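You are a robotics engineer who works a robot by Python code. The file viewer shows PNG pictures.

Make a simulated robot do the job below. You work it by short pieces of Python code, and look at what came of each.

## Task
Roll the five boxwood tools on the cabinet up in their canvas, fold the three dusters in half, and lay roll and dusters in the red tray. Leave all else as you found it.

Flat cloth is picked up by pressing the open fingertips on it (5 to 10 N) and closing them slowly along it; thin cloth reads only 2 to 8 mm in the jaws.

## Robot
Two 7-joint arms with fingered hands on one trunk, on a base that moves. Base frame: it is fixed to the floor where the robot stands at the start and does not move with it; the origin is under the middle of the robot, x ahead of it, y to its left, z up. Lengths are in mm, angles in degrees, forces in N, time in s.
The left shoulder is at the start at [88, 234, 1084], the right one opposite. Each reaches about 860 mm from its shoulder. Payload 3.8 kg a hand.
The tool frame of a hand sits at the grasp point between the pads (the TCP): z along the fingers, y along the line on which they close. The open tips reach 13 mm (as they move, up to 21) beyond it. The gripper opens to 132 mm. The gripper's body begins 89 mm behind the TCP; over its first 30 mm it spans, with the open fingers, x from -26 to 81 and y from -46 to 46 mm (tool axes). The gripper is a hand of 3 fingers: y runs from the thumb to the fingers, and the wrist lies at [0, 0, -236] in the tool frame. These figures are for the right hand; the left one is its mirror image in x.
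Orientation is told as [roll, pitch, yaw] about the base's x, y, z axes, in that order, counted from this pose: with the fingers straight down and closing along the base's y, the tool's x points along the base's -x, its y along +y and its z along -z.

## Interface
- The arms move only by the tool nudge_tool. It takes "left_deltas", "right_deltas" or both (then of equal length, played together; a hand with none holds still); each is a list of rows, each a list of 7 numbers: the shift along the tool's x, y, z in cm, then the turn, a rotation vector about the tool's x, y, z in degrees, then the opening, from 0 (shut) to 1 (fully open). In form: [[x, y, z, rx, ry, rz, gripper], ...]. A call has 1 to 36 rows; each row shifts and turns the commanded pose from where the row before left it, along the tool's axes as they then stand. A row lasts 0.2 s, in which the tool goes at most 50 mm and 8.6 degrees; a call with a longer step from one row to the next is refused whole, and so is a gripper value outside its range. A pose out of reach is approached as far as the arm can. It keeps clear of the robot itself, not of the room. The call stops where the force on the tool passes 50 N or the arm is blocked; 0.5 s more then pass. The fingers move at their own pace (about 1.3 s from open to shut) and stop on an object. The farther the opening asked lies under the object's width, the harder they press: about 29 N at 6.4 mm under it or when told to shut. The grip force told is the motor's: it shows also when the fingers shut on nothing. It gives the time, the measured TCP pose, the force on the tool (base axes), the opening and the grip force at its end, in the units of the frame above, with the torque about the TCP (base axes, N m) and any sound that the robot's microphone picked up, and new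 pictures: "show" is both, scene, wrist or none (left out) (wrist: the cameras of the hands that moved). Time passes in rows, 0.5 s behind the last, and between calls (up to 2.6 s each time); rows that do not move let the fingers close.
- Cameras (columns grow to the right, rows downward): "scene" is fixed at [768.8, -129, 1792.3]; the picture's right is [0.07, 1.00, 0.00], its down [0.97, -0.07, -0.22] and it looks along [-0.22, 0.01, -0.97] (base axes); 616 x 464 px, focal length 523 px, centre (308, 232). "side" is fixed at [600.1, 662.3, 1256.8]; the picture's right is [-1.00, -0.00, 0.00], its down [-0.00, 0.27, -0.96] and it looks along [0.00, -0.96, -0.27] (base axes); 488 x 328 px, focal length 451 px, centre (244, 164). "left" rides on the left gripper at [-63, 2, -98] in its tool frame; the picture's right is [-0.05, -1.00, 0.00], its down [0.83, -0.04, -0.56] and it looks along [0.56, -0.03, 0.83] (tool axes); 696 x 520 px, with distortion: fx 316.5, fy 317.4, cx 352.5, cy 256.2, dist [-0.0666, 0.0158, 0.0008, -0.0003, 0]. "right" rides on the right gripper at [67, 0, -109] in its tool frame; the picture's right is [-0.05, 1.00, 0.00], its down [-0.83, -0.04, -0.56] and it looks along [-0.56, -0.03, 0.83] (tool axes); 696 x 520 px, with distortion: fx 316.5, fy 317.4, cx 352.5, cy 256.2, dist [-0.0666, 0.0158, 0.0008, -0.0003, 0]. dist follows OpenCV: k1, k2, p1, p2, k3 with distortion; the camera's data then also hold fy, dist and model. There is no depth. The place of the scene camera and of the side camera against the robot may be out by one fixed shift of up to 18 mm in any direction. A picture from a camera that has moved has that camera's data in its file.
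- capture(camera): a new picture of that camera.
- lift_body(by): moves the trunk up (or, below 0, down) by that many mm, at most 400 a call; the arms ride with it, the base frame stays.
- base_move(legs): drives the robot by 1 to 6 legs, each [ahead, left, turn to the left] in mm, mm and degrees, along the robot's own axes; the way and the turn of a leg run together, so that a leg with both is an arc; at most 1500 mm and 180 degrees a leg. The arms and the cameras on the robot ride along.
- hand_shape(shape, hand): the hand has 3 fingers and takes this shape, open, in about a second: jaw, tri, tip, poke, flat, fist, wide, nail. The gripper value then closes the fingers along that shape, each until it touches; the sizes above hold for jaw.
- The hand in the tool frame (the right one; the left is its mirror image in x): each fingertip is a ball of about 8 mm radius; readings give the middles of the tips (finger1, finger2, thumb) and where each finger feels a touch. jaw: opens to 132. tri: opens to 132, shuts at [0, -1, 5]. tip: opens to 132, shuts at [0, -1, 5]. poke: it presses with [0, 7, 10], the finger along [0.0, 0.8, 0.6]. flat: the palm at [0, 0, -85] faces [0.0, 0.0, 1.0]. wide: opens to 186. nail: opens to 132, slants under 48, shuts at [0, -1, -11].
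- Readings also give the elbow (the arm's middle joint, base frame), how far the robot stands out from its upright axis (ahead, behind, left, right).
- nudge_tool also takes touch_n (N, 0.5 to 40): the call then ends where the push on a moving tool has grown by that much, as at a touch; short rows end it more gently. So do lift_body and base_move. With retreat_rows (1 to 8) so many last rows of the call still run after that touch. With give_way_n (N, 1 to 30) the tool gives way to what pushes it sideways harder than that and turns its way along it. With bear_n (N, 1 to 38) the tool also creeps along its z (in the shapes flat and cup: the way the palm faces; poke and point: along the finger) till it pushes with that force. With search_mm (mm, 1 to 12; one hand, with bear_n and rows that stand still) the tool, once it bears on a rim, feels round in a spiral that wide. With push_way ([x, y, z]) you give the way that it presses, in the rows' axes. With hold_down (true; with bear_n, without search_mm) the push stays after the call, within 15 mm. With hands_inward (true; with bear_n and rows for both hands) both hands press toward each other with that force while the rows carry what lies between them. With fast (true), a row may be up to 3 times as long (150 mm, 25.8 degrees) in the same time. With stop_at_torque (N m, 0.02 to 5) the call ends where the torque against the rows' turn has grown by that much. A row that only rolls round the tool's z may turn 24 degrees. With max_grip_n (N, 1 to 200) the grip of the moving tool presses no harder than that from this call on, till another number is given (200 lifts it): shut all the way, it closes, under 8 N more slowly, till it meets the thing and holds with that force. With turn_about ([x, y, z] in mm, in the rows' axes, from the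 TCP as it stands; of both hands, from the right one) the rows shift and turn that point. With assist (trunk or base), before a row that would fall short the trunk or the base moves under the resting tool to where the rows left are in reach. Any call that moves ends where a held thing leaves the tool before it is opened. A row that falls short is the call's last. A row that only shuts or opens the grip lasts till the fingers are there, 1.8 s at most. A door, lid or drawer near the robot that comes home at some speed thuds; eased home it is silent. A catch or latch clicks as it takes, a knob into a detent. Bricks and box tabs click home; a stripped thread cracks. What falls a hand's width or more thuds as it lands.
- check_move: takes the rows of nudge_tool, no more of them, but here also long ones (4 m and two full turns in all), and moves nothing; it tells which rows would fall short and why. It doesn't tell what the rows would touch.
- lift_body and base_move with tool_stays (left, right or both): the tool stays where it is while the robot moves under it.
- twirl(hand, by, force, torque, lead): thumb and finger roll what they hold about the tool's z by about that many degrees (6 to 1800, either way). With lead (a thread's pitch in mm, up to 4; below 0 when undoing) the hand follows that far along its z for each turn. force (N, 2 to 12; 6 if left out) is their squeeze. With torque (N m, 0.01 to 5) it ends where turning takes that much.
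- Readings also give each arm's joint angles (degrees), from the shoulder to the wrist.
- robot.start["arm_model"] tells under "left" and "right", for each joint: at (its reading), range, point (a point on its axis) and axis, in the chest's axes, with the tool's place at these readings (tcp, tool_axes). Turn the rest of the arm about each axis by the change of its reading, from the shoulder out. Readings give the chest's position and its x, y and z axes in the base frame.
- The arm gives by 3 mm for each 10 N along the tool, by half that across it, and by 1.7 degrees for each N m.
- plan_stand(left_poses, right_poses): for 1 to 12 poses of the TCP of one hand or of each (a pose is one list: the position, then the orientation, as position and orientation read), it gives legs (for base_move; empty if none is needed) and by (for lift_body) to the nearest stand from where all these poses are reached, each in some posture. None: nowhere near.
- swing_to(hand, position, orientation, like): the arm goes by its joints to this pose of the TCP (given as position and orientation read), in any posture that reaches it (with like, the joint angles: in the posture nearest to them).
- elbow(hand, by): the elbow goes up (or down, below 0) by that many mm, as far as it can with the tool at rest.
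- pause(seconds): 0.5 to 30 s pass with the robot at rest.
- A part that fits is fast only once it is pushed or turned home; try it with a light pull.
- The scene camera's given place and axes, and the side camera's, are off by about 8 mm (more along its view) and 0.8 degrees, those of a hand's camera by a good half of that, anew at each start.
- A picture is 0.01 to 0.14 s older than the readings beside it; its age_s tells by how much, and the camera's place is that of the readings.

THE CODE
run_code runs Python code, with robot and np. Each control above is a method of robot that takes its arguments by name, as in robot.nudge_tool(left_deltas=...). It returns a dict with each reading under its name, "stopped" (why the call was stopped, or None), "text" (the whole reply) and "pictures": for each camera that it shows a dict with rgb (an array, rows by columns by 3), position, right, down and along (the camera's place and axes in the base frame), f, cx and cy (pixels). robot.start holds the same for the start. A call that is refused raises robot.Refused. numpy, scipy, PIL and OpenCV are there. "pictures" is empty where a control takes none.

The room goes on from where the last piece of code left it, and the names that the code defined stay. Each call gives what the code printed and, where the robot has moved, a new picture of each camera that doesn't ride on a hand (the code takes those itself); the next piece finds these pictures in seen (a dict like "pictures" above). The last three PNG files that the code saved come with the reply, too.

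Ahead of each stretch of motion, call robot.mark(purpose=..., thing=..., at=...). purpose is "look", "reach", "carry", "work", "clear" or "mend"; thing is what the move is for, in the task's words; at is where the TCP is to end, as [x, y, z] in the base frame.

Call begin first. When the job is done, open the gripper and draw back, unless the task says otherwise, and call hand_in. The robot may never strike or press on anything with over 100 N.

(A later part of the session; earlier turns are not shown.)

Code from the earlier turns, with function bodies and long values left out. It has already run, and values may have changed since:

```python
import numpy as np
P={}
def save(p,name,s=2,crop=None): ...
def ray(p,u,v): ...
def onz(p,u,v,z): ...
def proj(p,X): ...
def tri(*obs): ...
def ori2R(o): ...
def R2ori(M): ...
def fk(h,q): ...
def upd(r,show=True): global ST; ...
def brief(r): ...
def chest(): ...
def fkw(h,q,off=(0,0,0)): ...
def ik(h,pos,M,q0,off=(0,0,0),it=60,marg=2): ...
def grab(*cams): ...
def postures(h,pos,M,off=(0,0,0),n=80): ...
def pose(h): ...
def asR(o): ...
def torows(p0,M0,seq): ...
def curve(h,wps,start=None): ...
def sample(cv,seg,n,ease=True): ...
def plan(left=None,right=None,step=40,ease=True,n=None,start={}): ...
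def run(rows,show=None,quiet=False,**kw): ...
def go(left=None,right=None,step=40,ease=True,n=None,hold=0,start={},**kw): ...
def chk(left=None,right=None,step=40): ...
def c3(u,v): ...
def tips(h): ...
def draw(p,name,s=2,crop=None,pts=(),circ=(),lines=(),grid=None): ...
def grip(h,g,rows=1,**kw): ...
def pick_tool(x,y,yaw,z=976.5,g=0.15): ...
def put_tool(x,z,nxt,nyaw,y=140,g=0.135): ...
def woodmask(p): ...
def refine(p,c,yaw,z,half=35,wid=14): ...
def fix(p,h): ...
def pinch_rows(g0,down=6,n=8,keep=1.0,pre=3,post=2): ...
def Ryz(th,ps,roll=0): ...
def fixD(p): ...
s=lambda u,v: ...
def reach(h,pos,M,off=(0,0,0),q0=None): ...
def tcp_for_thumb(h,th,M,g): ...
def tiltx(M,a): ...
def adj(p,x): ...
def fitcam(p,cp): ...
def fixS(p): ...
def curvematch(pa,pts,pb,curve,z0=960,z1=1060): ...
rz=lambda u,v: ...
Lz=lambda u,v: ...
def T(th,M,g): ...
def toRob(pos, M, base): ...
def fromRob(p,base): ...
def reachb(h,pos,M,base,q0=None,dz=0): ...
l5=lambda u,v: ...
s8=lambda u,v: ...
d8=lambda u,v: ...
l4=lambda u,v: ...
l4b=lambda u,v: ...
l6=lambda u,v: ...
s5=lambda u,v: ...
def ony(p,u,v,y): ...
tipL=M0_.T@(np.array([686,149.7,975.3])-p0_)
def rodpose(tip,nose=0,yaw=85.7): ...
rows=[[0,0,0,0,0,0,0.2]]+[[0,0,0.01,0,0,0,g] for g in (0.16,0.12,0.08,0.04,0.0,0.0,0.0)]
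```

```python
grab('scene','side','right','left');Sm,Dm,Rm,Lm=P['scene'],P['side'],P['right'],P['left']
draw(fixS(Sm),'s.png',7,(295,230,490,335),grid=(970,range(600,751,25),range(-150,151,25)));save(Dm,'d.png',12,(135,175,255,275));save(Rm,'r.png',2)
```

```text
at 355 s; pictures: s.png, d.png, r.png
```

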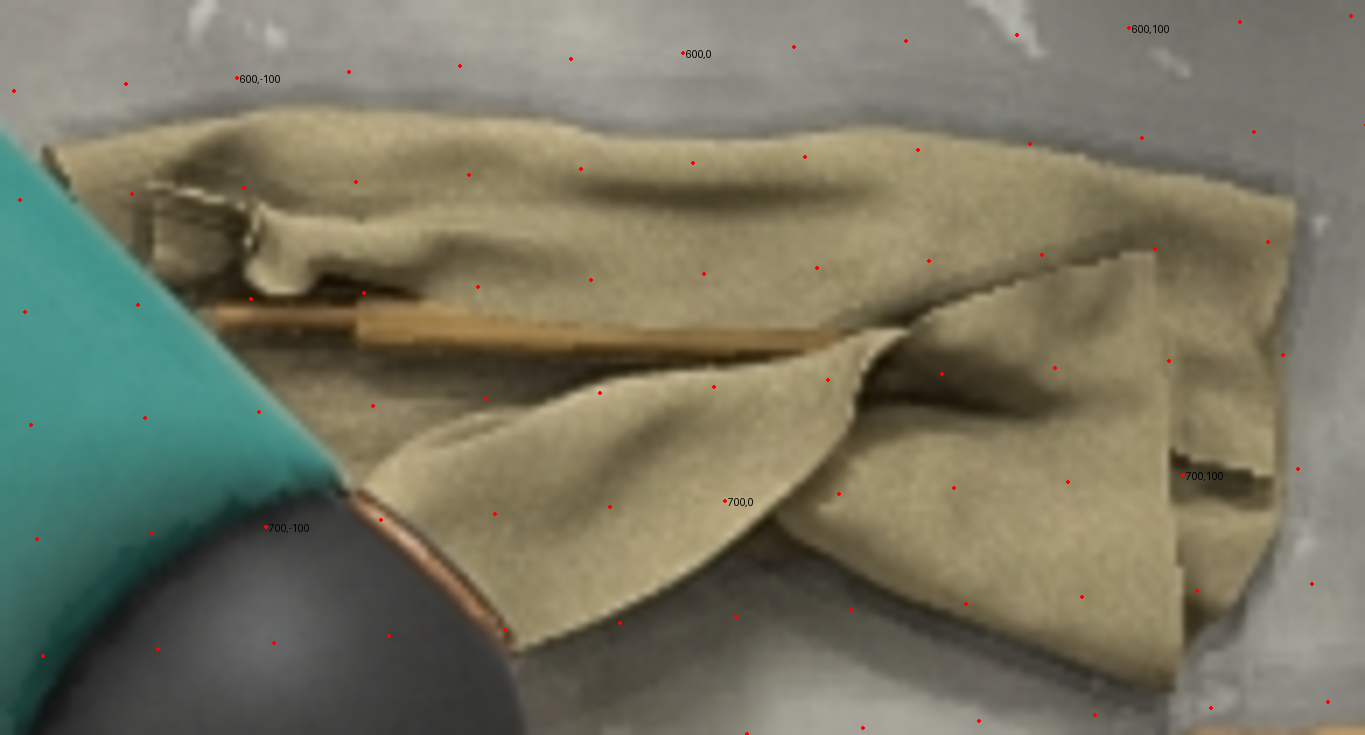

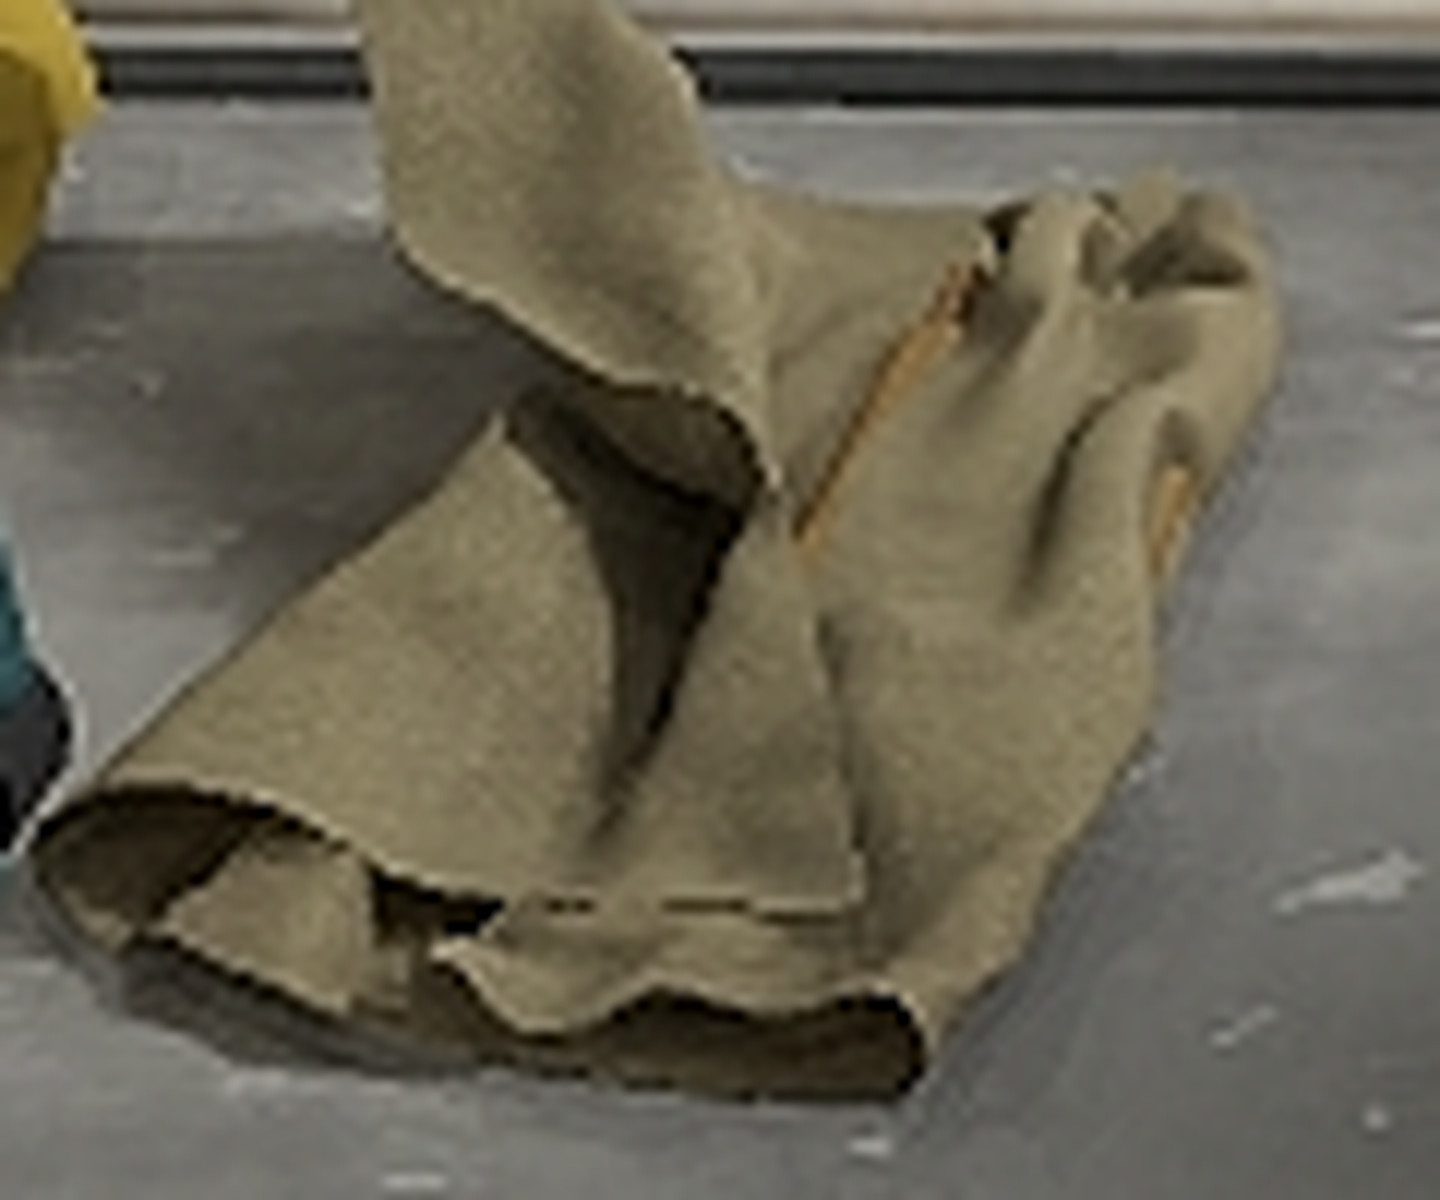

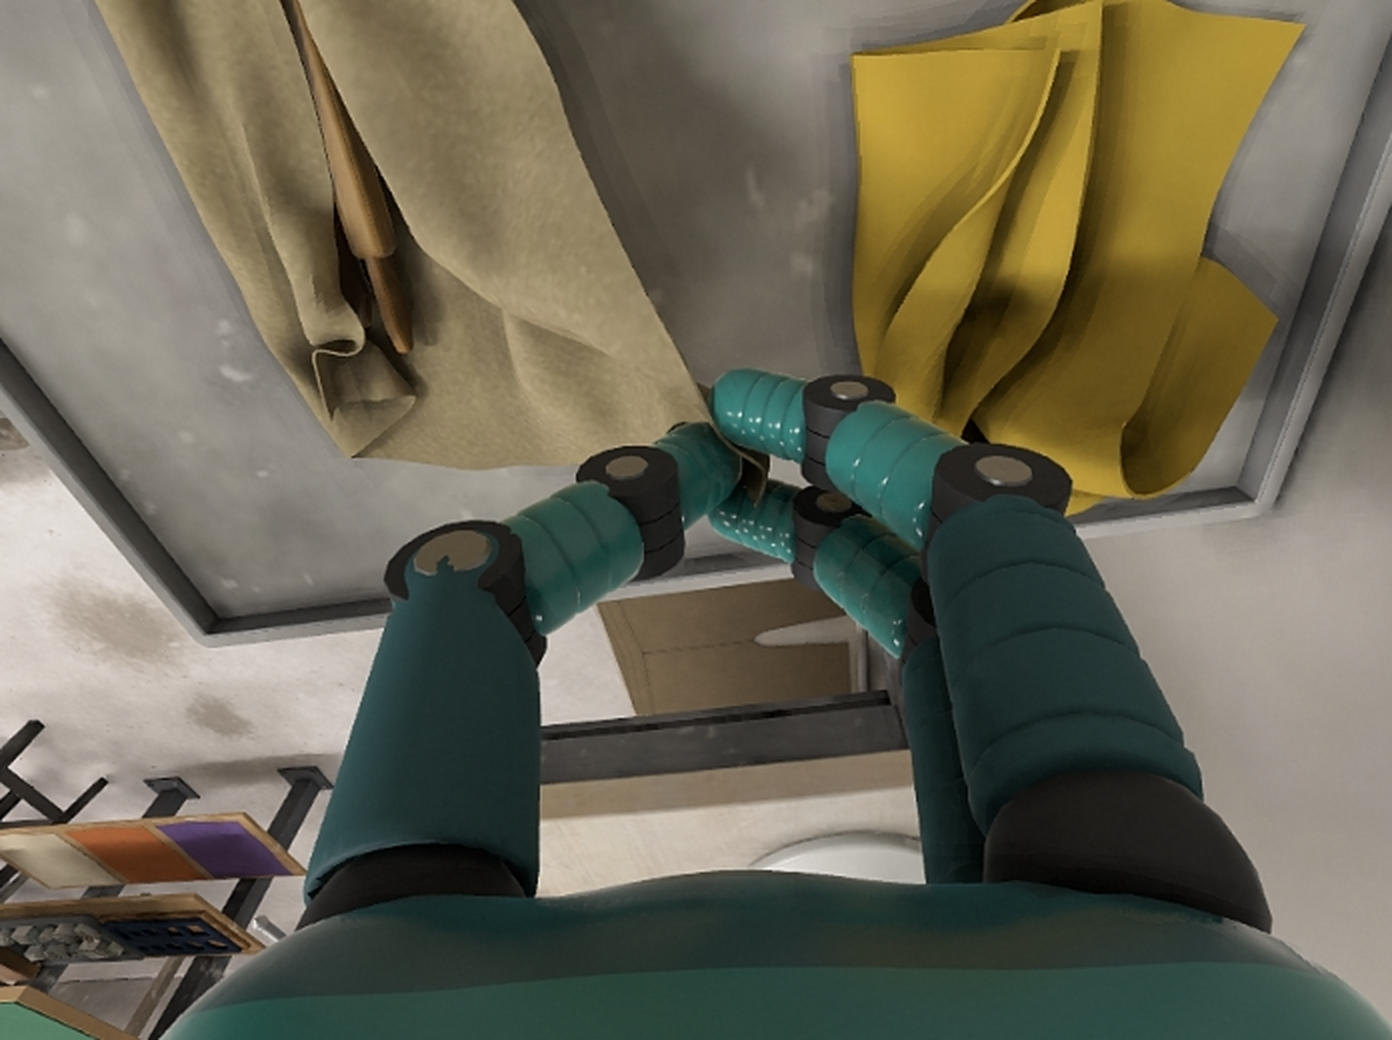

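```python
def rodpose(tip,nose=0,yaw=85.7,pitch=0):
    M=Ryz(pitch,yaw,-nose);return (np.array(tip,float)-M@tipL,M,0.0)
W=[rodpose([735,70,1020],0,85),rodpose([665,-40,1030],0,82),rodpose([640,-100,1010],0,81),rodpose([640,-102,988],0,81,5)]
robot.mark(purpose='mend',thing='tool, back beside the others',at=list(W[-1][0]))
r=go(left=W,step=30,show='both')
grab('side');save(P['left'],'l.png',2);save(P['side'],'d.png',6,(60,140,310,300));draw(fixS(P['scene']),'s.png',7,(295,230,490,335),grid=(970,range(600,751,25),range(-150,151,25)))
```

```text
t 357.6 stopped: None
  left [654.1, 25.3, 992.2] [5.3, 0.9, 81.2] F [0.0, -0.2, -0.1] w 7.6 gf 20.1 q [117.1, 18.5, -90.8, 78.7, 116.5, -77.3, -109.7]
  right [752.4, -118.9, 1054.7] [0.2, -0.3, -97.0] F [0.1, 0.0, -0.1] w 0.2 gf 10.0 q [116.4, 70.0, -100.9, 93.9, 113.0, -81.2, 49.3]
at 358 s; pictures: scene, side, l.png, d.png, s.png
```

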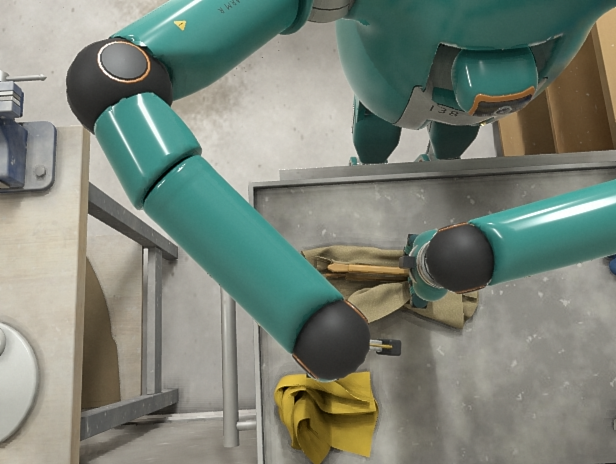

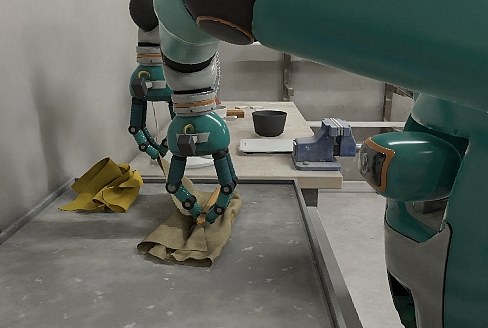

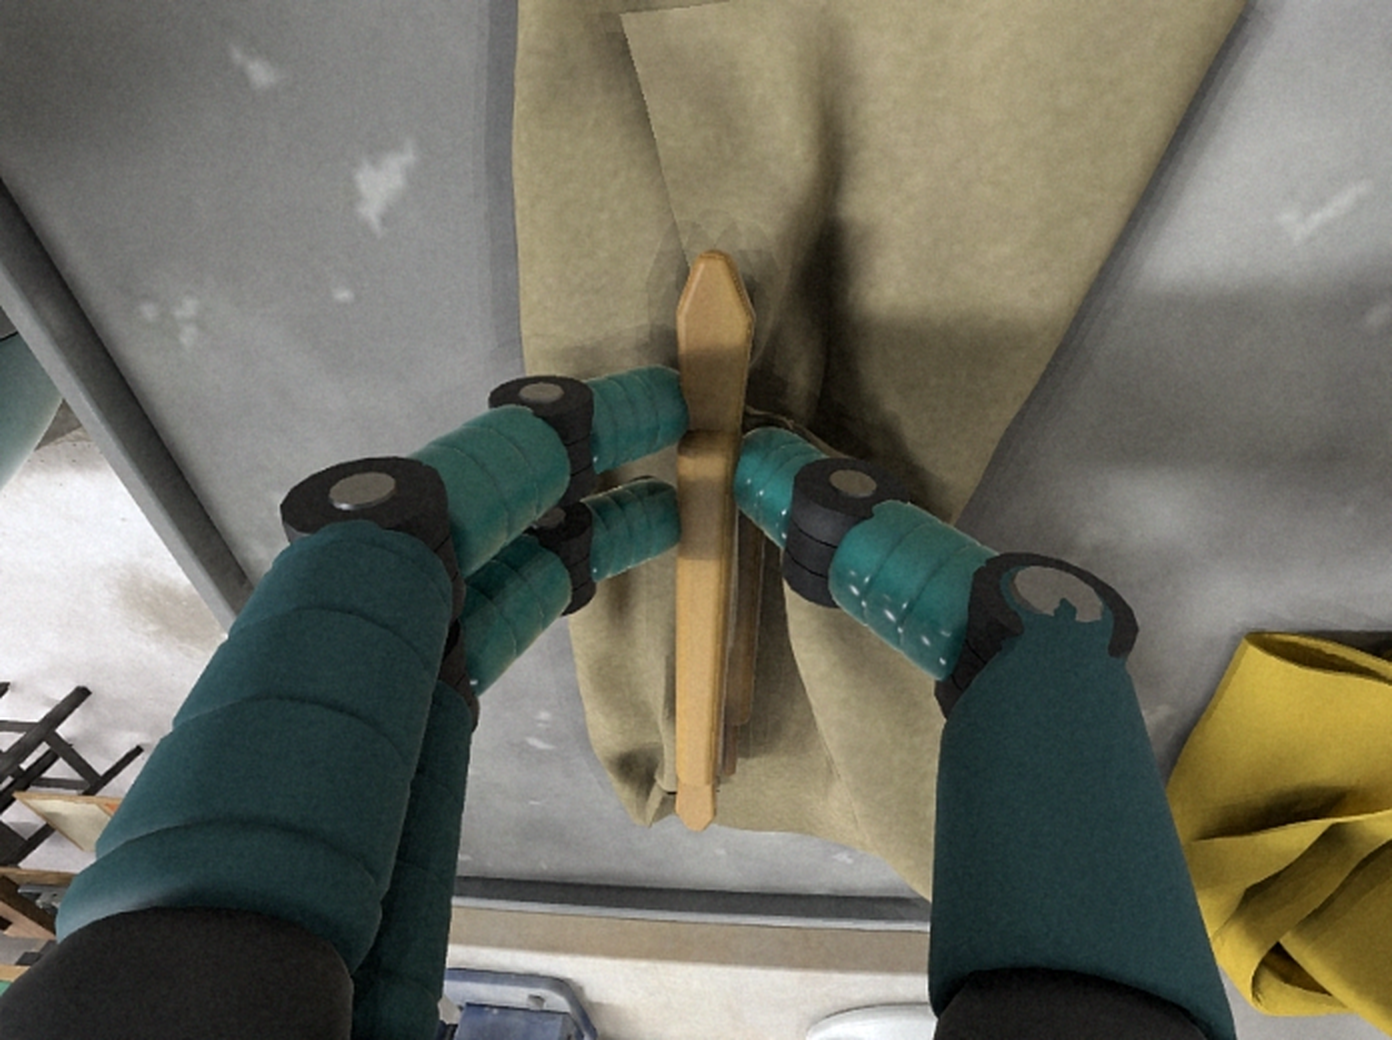

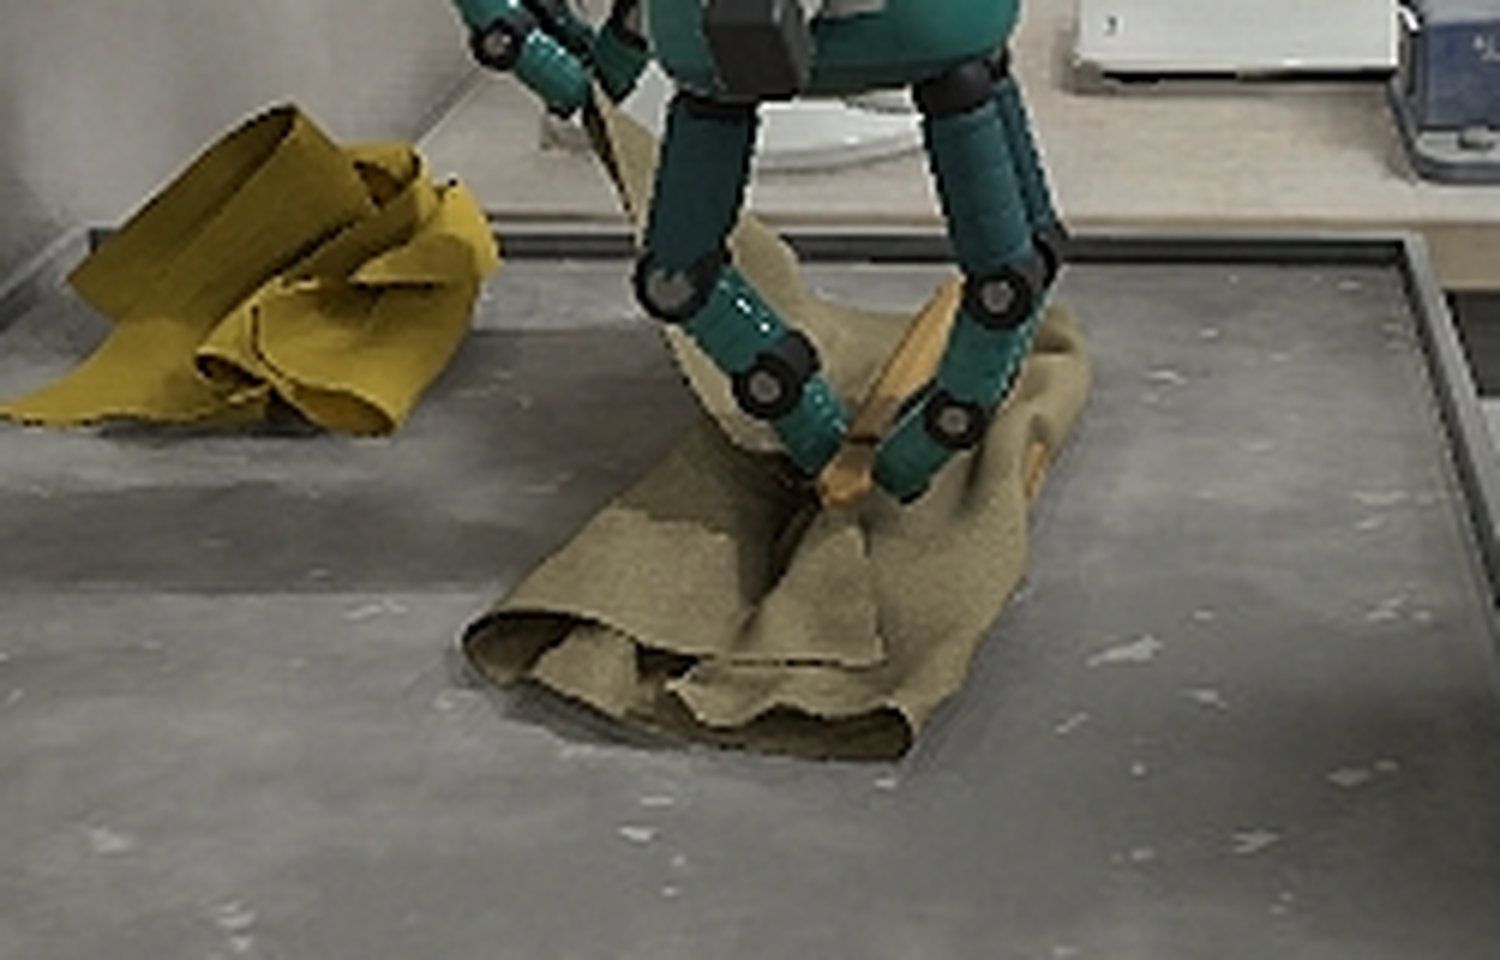

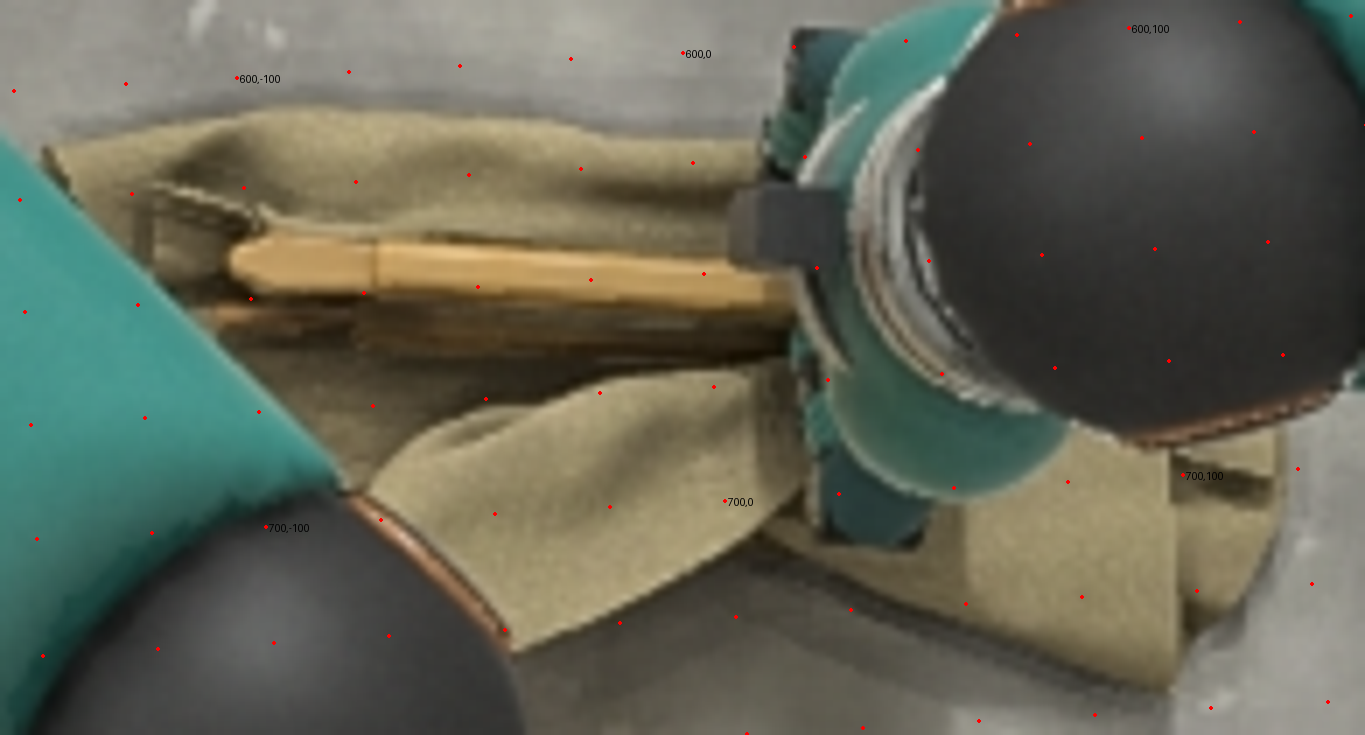

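```python
W=[rodpose([660,-100,985],0,81,8),rodpose([690,-98,980],0,81,10),rodpose([700,-98,978],0,81,10),rodpose([676,-106,979],-2,81,12)]
robot.mark(purpose='mend',thing='tool, back beside the others',at=list(W[-1][0]))
r=go(left=W,step=12,show='both')
grab('side');save(P['left'],'l.png',2);save(P['side'],'d.png',6,(60,140,310,300));draw(fixS(P['scene']),'s.png',7,(295,230,490,335),grid=(970,range(600,751,25),range(-150,151,25)))
```

```text
t 360.0 stopped: None
  left [689.6, 21.7, 986.9] [11.8, -0.3, 81.1] F [0.2, 0.1, -0.2] w 7.6 gf 20.0 q [113.5, 11.0, -89.9, 57.7, 120.0, -87.5, -122.7]
  right [752.2, -118.9, 1054.7] [0.2, -0.3, -97.0] F [0.3, 0.0, -0.1] w 0.2 gf 9.8 q [116.2, 69.9, -100.9, 93.8, 113.0, -81.1, 49.2]
at 360 s; pictures: scene, side, l.png, d.png, s.png
```

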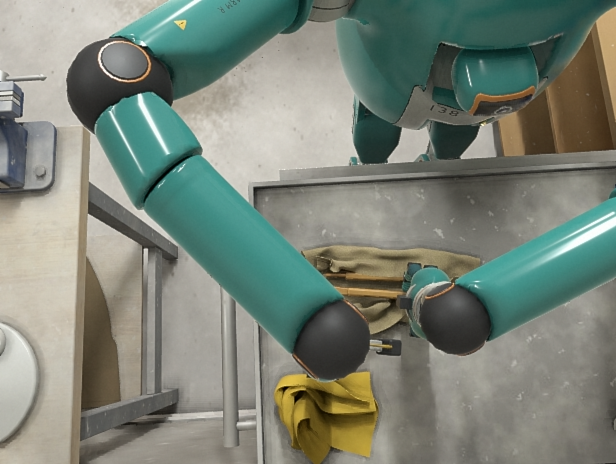

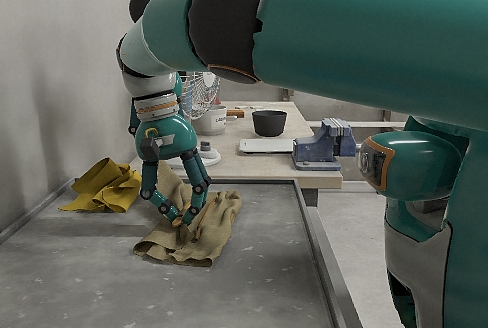

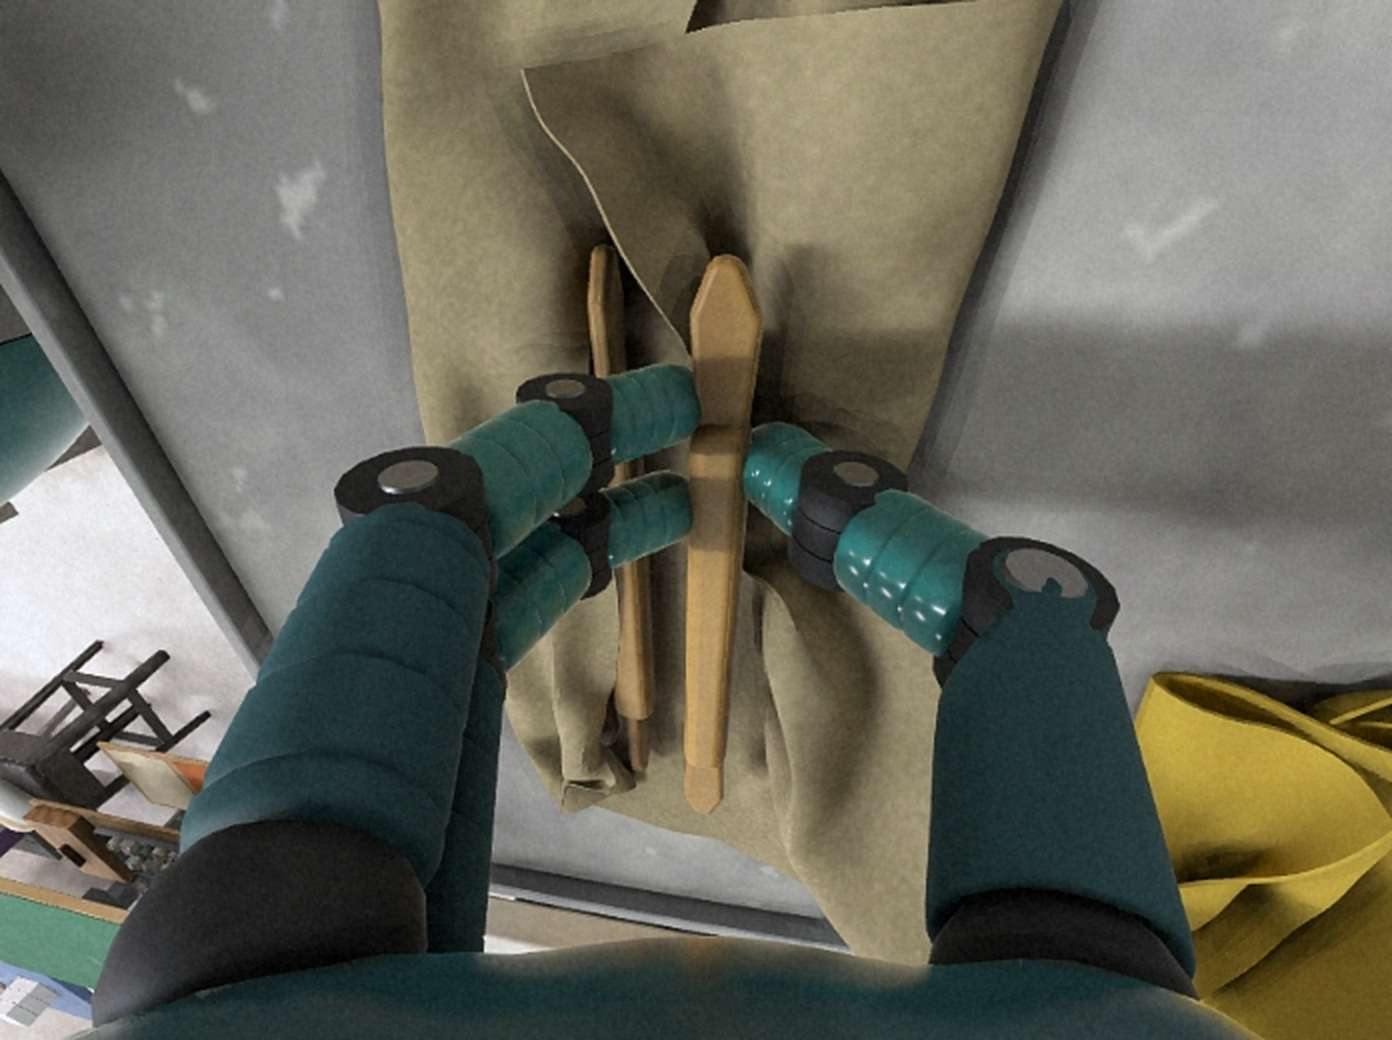

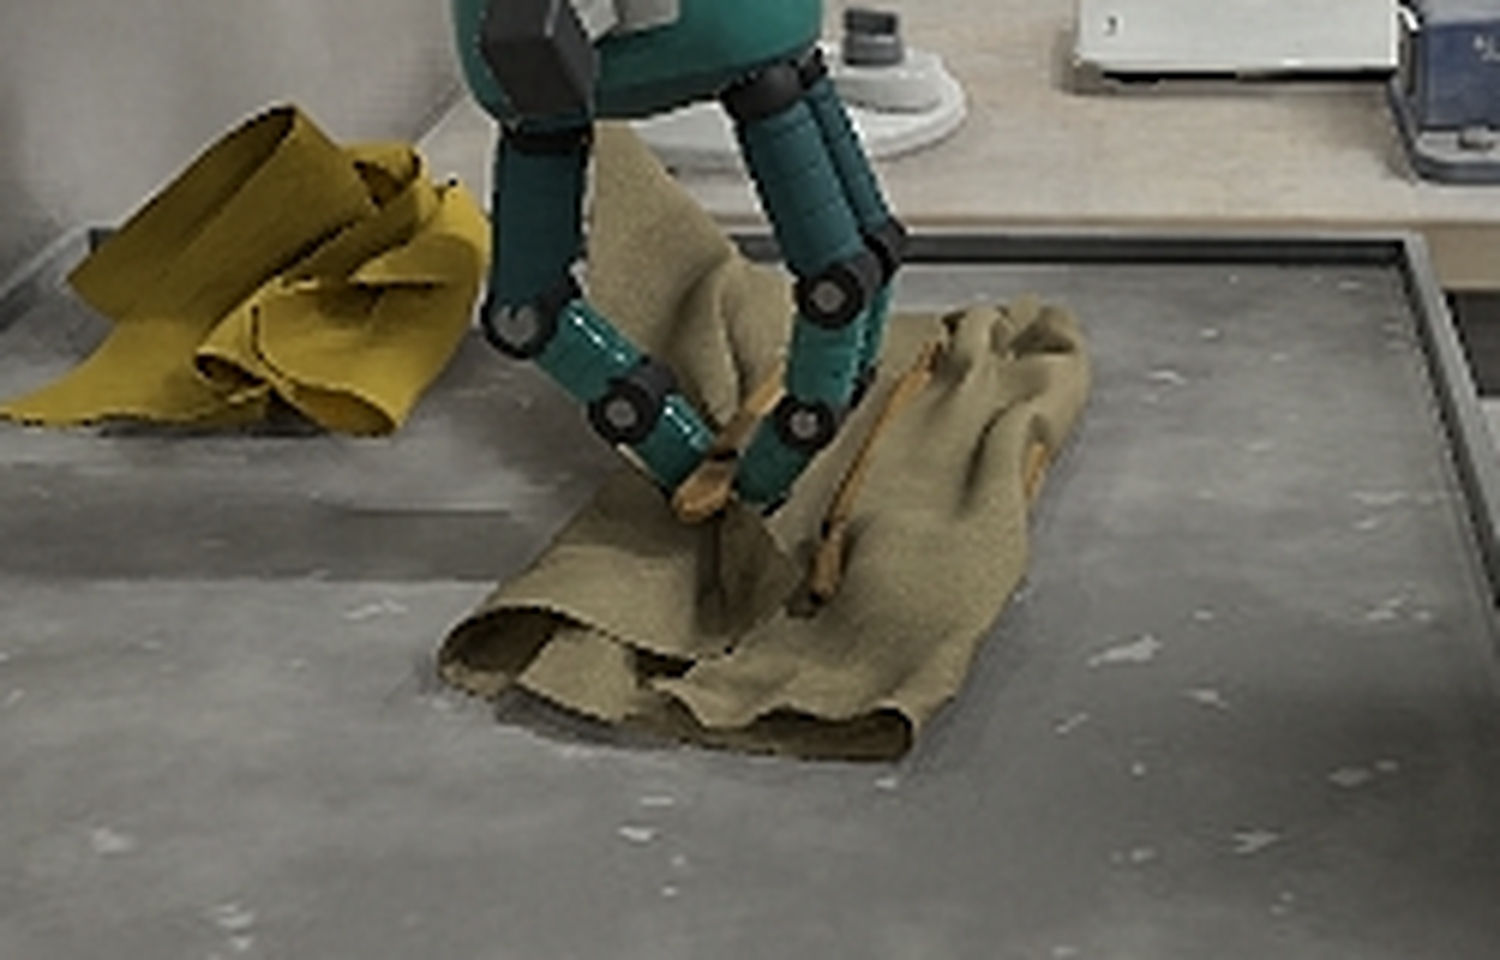

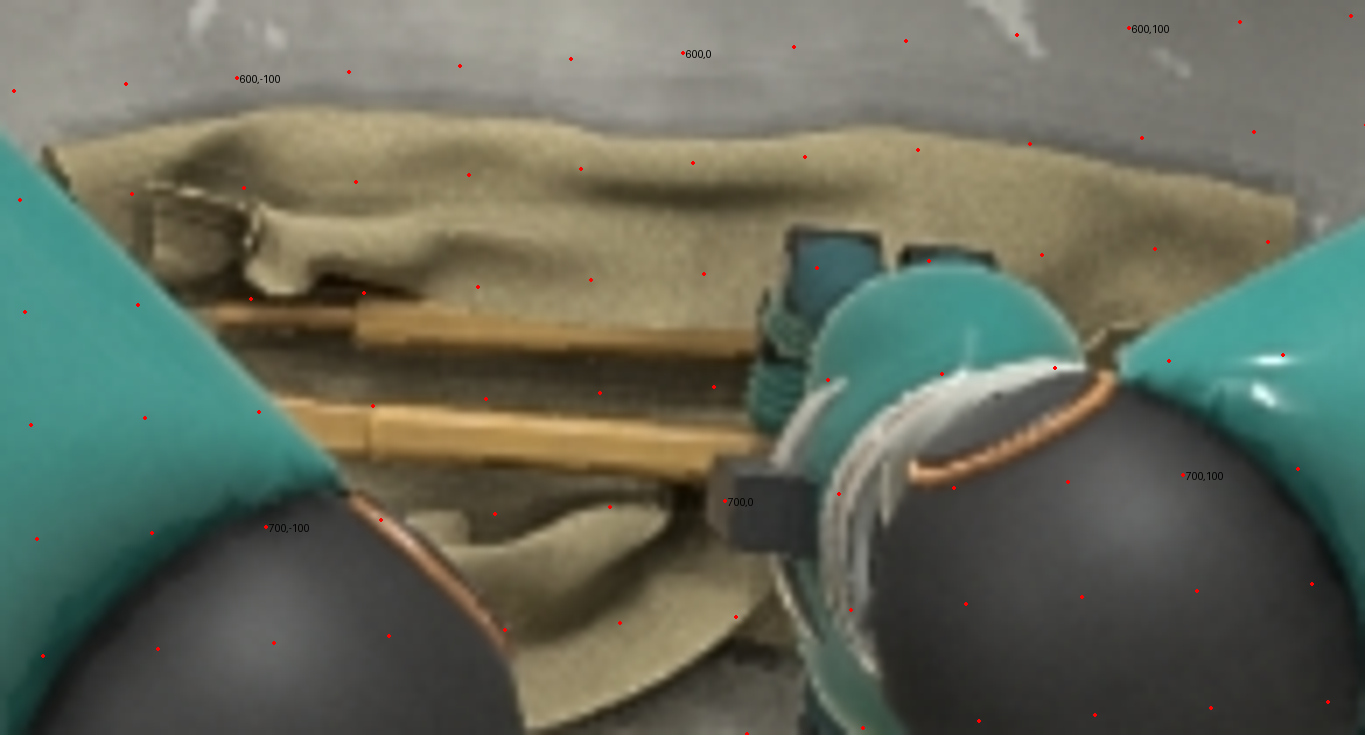

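```python
W=[rodpose([669,-108,972],-3,81,14),rodpose([668,-108,966],-4,81,14)]
robot.mark(purpose='mend',thing='tool, back beside the others',at=list(W[-1][0]))
r=go(left=W,step=6,ease=False,touch_n=2.5)
p0_,M0_=pose('left')
r=run({'left':[[0,0,0,0,0,0,0.14]]},quiet=True)
robot.mark(purpose='clear',thing='tool',at=[668,75,1020])
r=go(left=[(p0_+[0,0,22],M0_,0.16),([672,60,1020],Ryz(5,84),0.2)],step=14,show='both')
grab('side');Ln,Sn,Dn=P['left'],P['scene'],P['side'];save(P['left'],'l.png',2);save(P['side'],'d.png',6,(60,140,310,300));draw(fixS(P['scene']),'s.png',7,(295,230,490,335),grid=(970,range(600,751,25),range(-150,151,25)))
```

```text
t 361.4 stopped: None
  left [682.3, 18.6, 977.7] [14.6, -1.9, 81.1] F [0.7, -0.1, 1.2] w 7.6 gf 20.2 q [112.5, 7.8, -90.0, 53.4, 120.6, -90.4, -123.5]
  right [752.3, -118.9, 1054.7] [0.2, -0.3, -97.0] F [0.2, 0.0, -0.3] w 0.2 gf 10.3 q [116.2, 69.9, -100.9, 93.8, 113.0, -81.1, 49.2]
t 364.7 stopped: None
  left [671.2, 60.2, 1019.3] [5.1, 0.2, 84.0] F [0.2, 0.1, -0.1] w 25.1 gf 0.1 q [117.6, 24.4, -89.8, 81.0, 117.1, -80.3, -109.8]
  right [752.2, -119.0, 1054.6] [0.2, -0.3, -97.0] F [0.4, 0.0, -0.2] w 0.2 gf 10.4 q [116.2, 69.9, -100.9, 93.8, 113.0, -81.1, 49.2]
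at 365 s; pictures: scene, side, l.png, d.png, s.png
```

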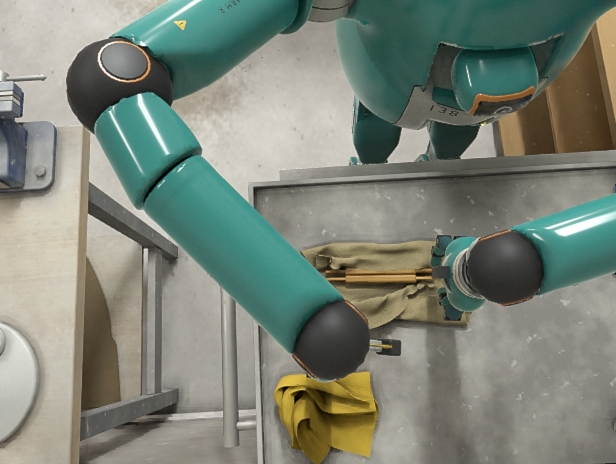

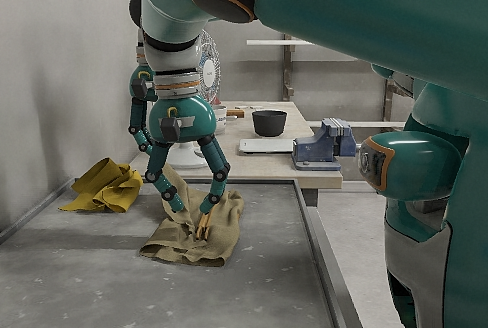

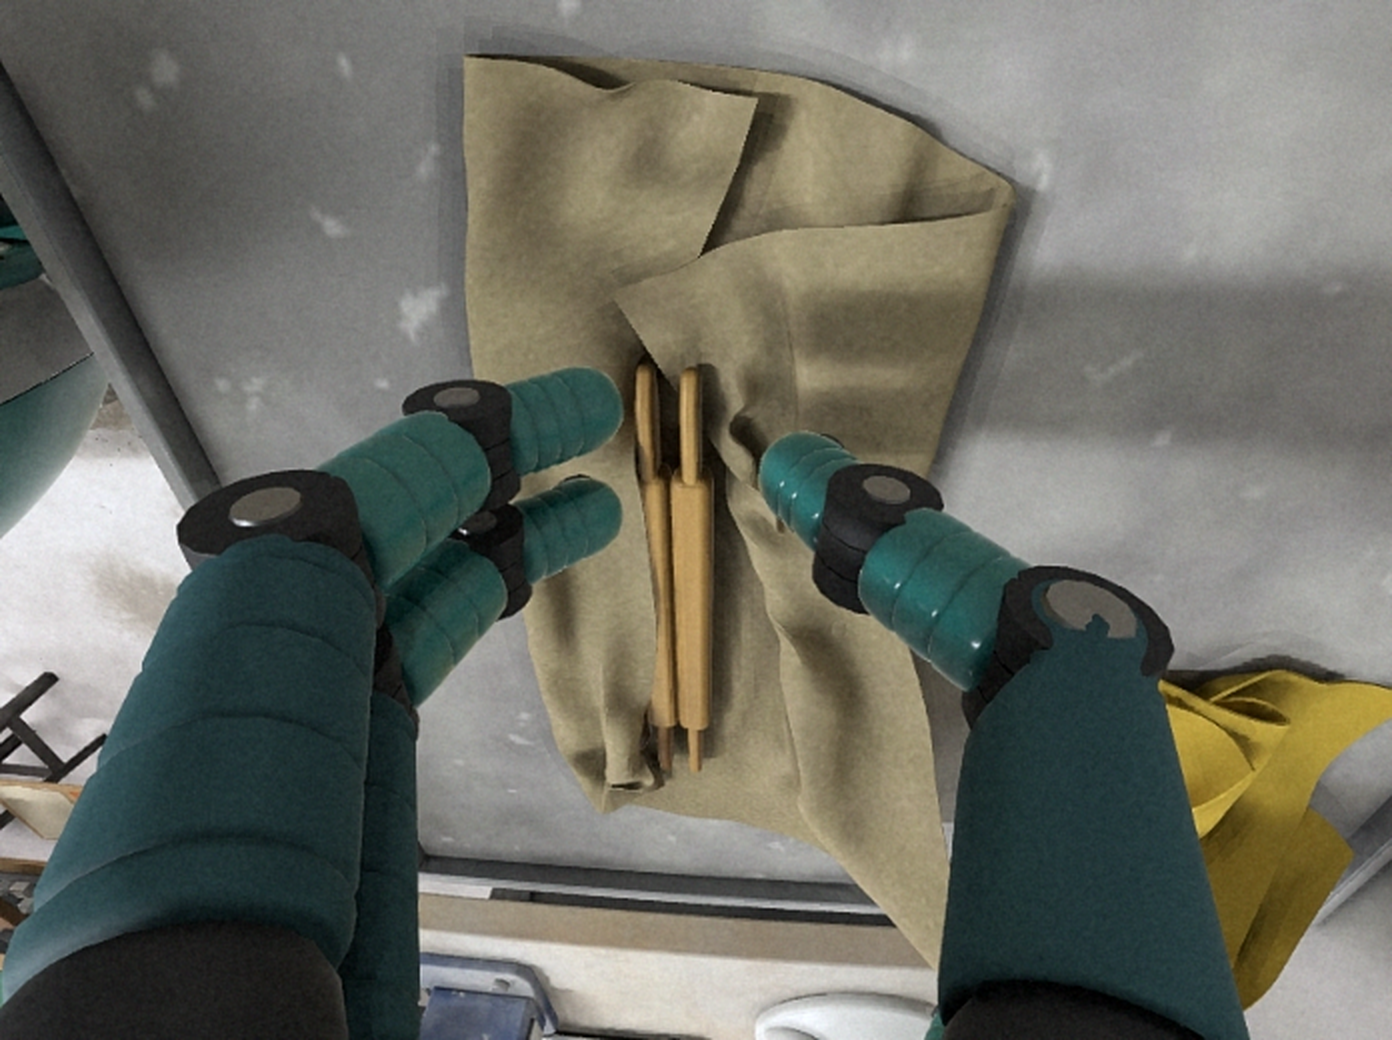

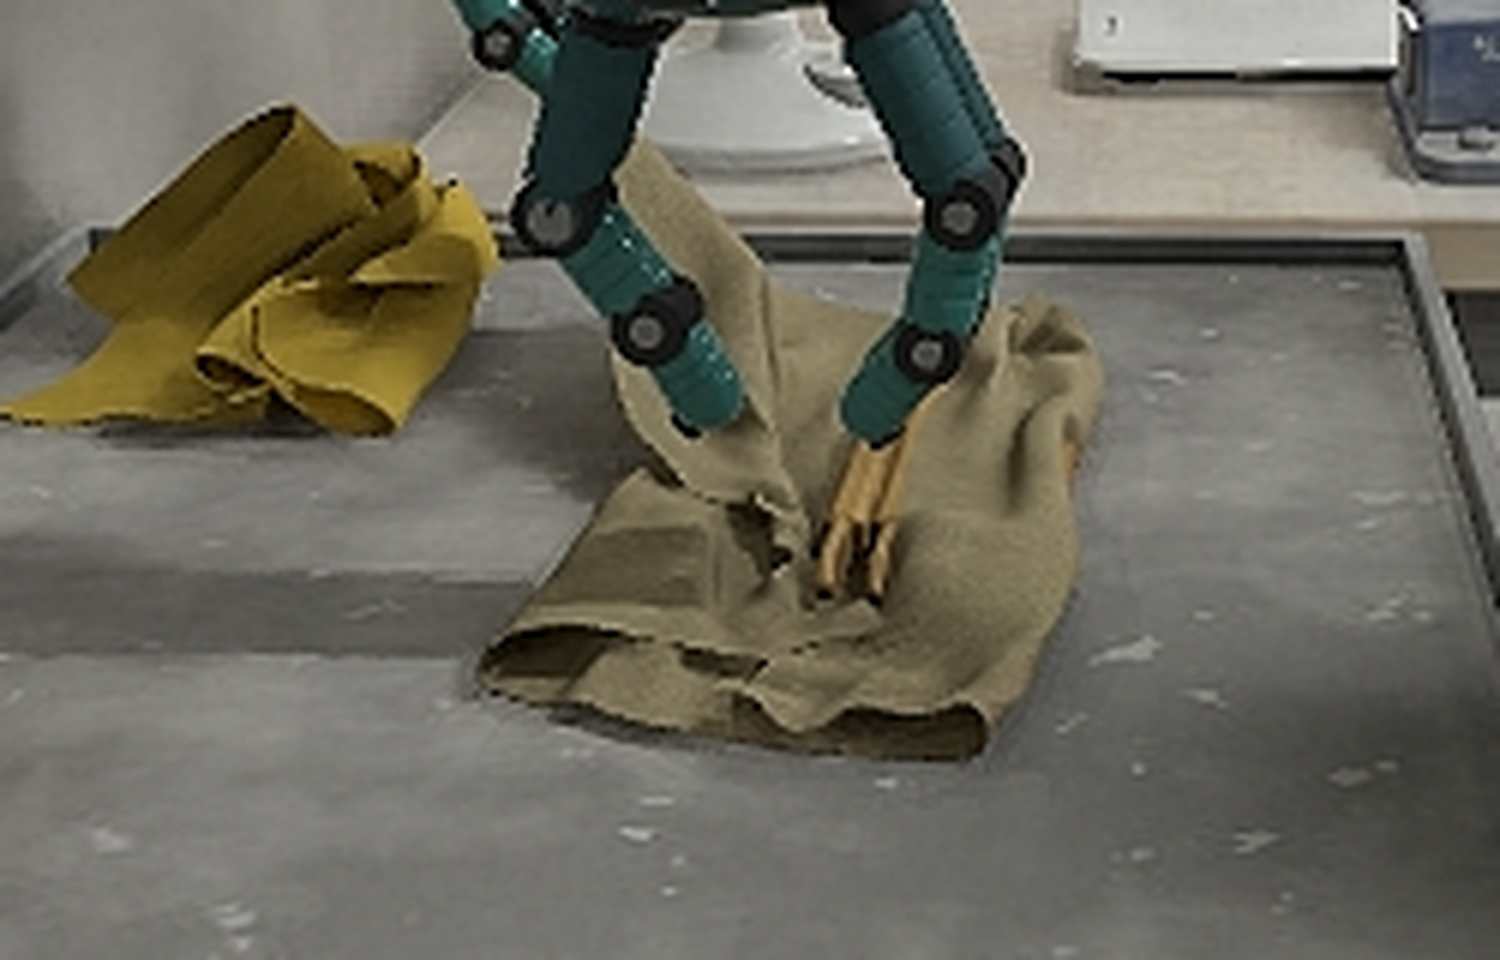

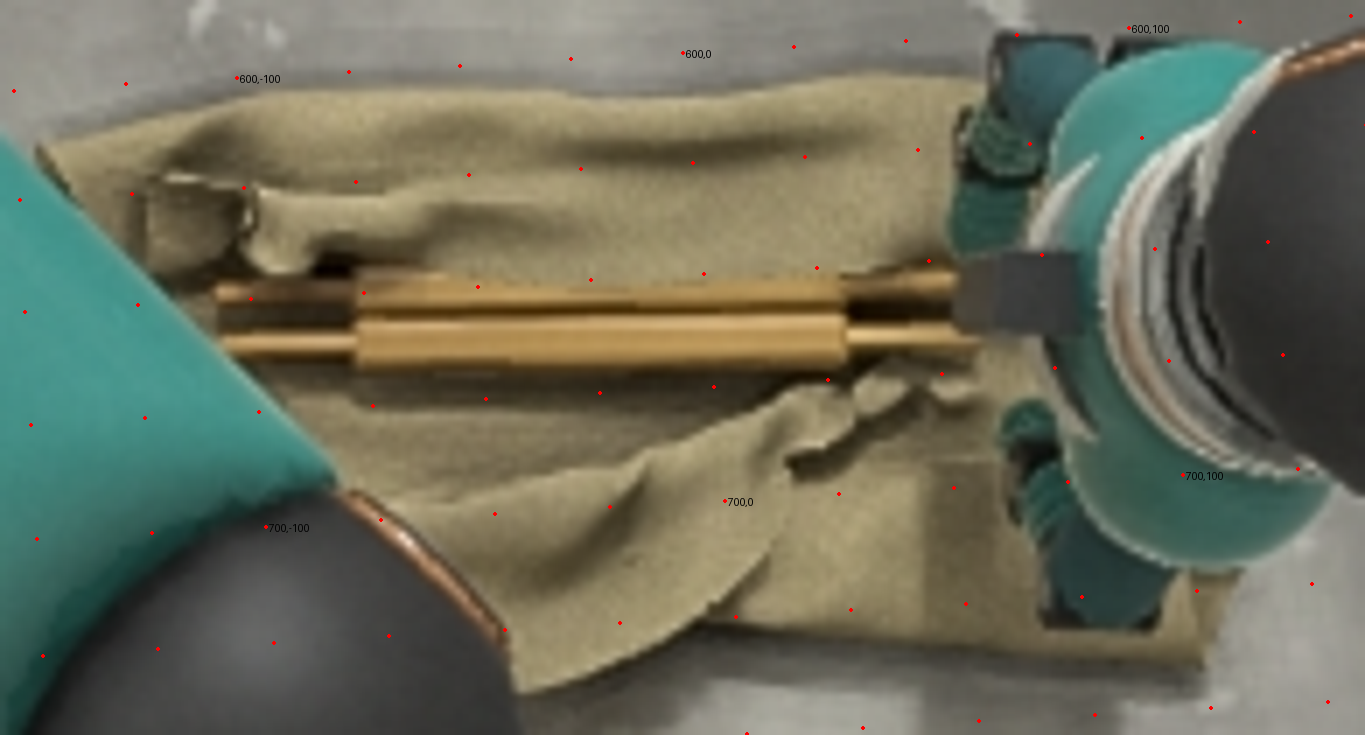

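```python
Df=fixD(Dm)
def onx(p,u,v,x):
    d=ray(p,u,v);d=d[1] if isinstance(d,tuple) else d
    return np.array(p['position'])+d*(x-p['position'][0])/d[0]
for uv in [(1180,470),(1160,575)]: print(onz(Df,135+uv[0]/12-.5,175+uv[1]/12-.5,967))
draw(fixD(Dn),'d.png',12,(170,180,260,270),pts=[[613,y,z] for y in (-50,0,50) for z in (962,975,988)])
draw(fix(Ln,'left'),'l.png',5,(220,240,400,420),pts=[[615,y,985] for y in (-50,-25,0,25)])
```

```text
[616.85417253 -36.73634167 967.        ]
[6.18442257e+02 2.11016696e-01 9.67000000e+02]
at 365 s; pictures: d.png, l.png
```

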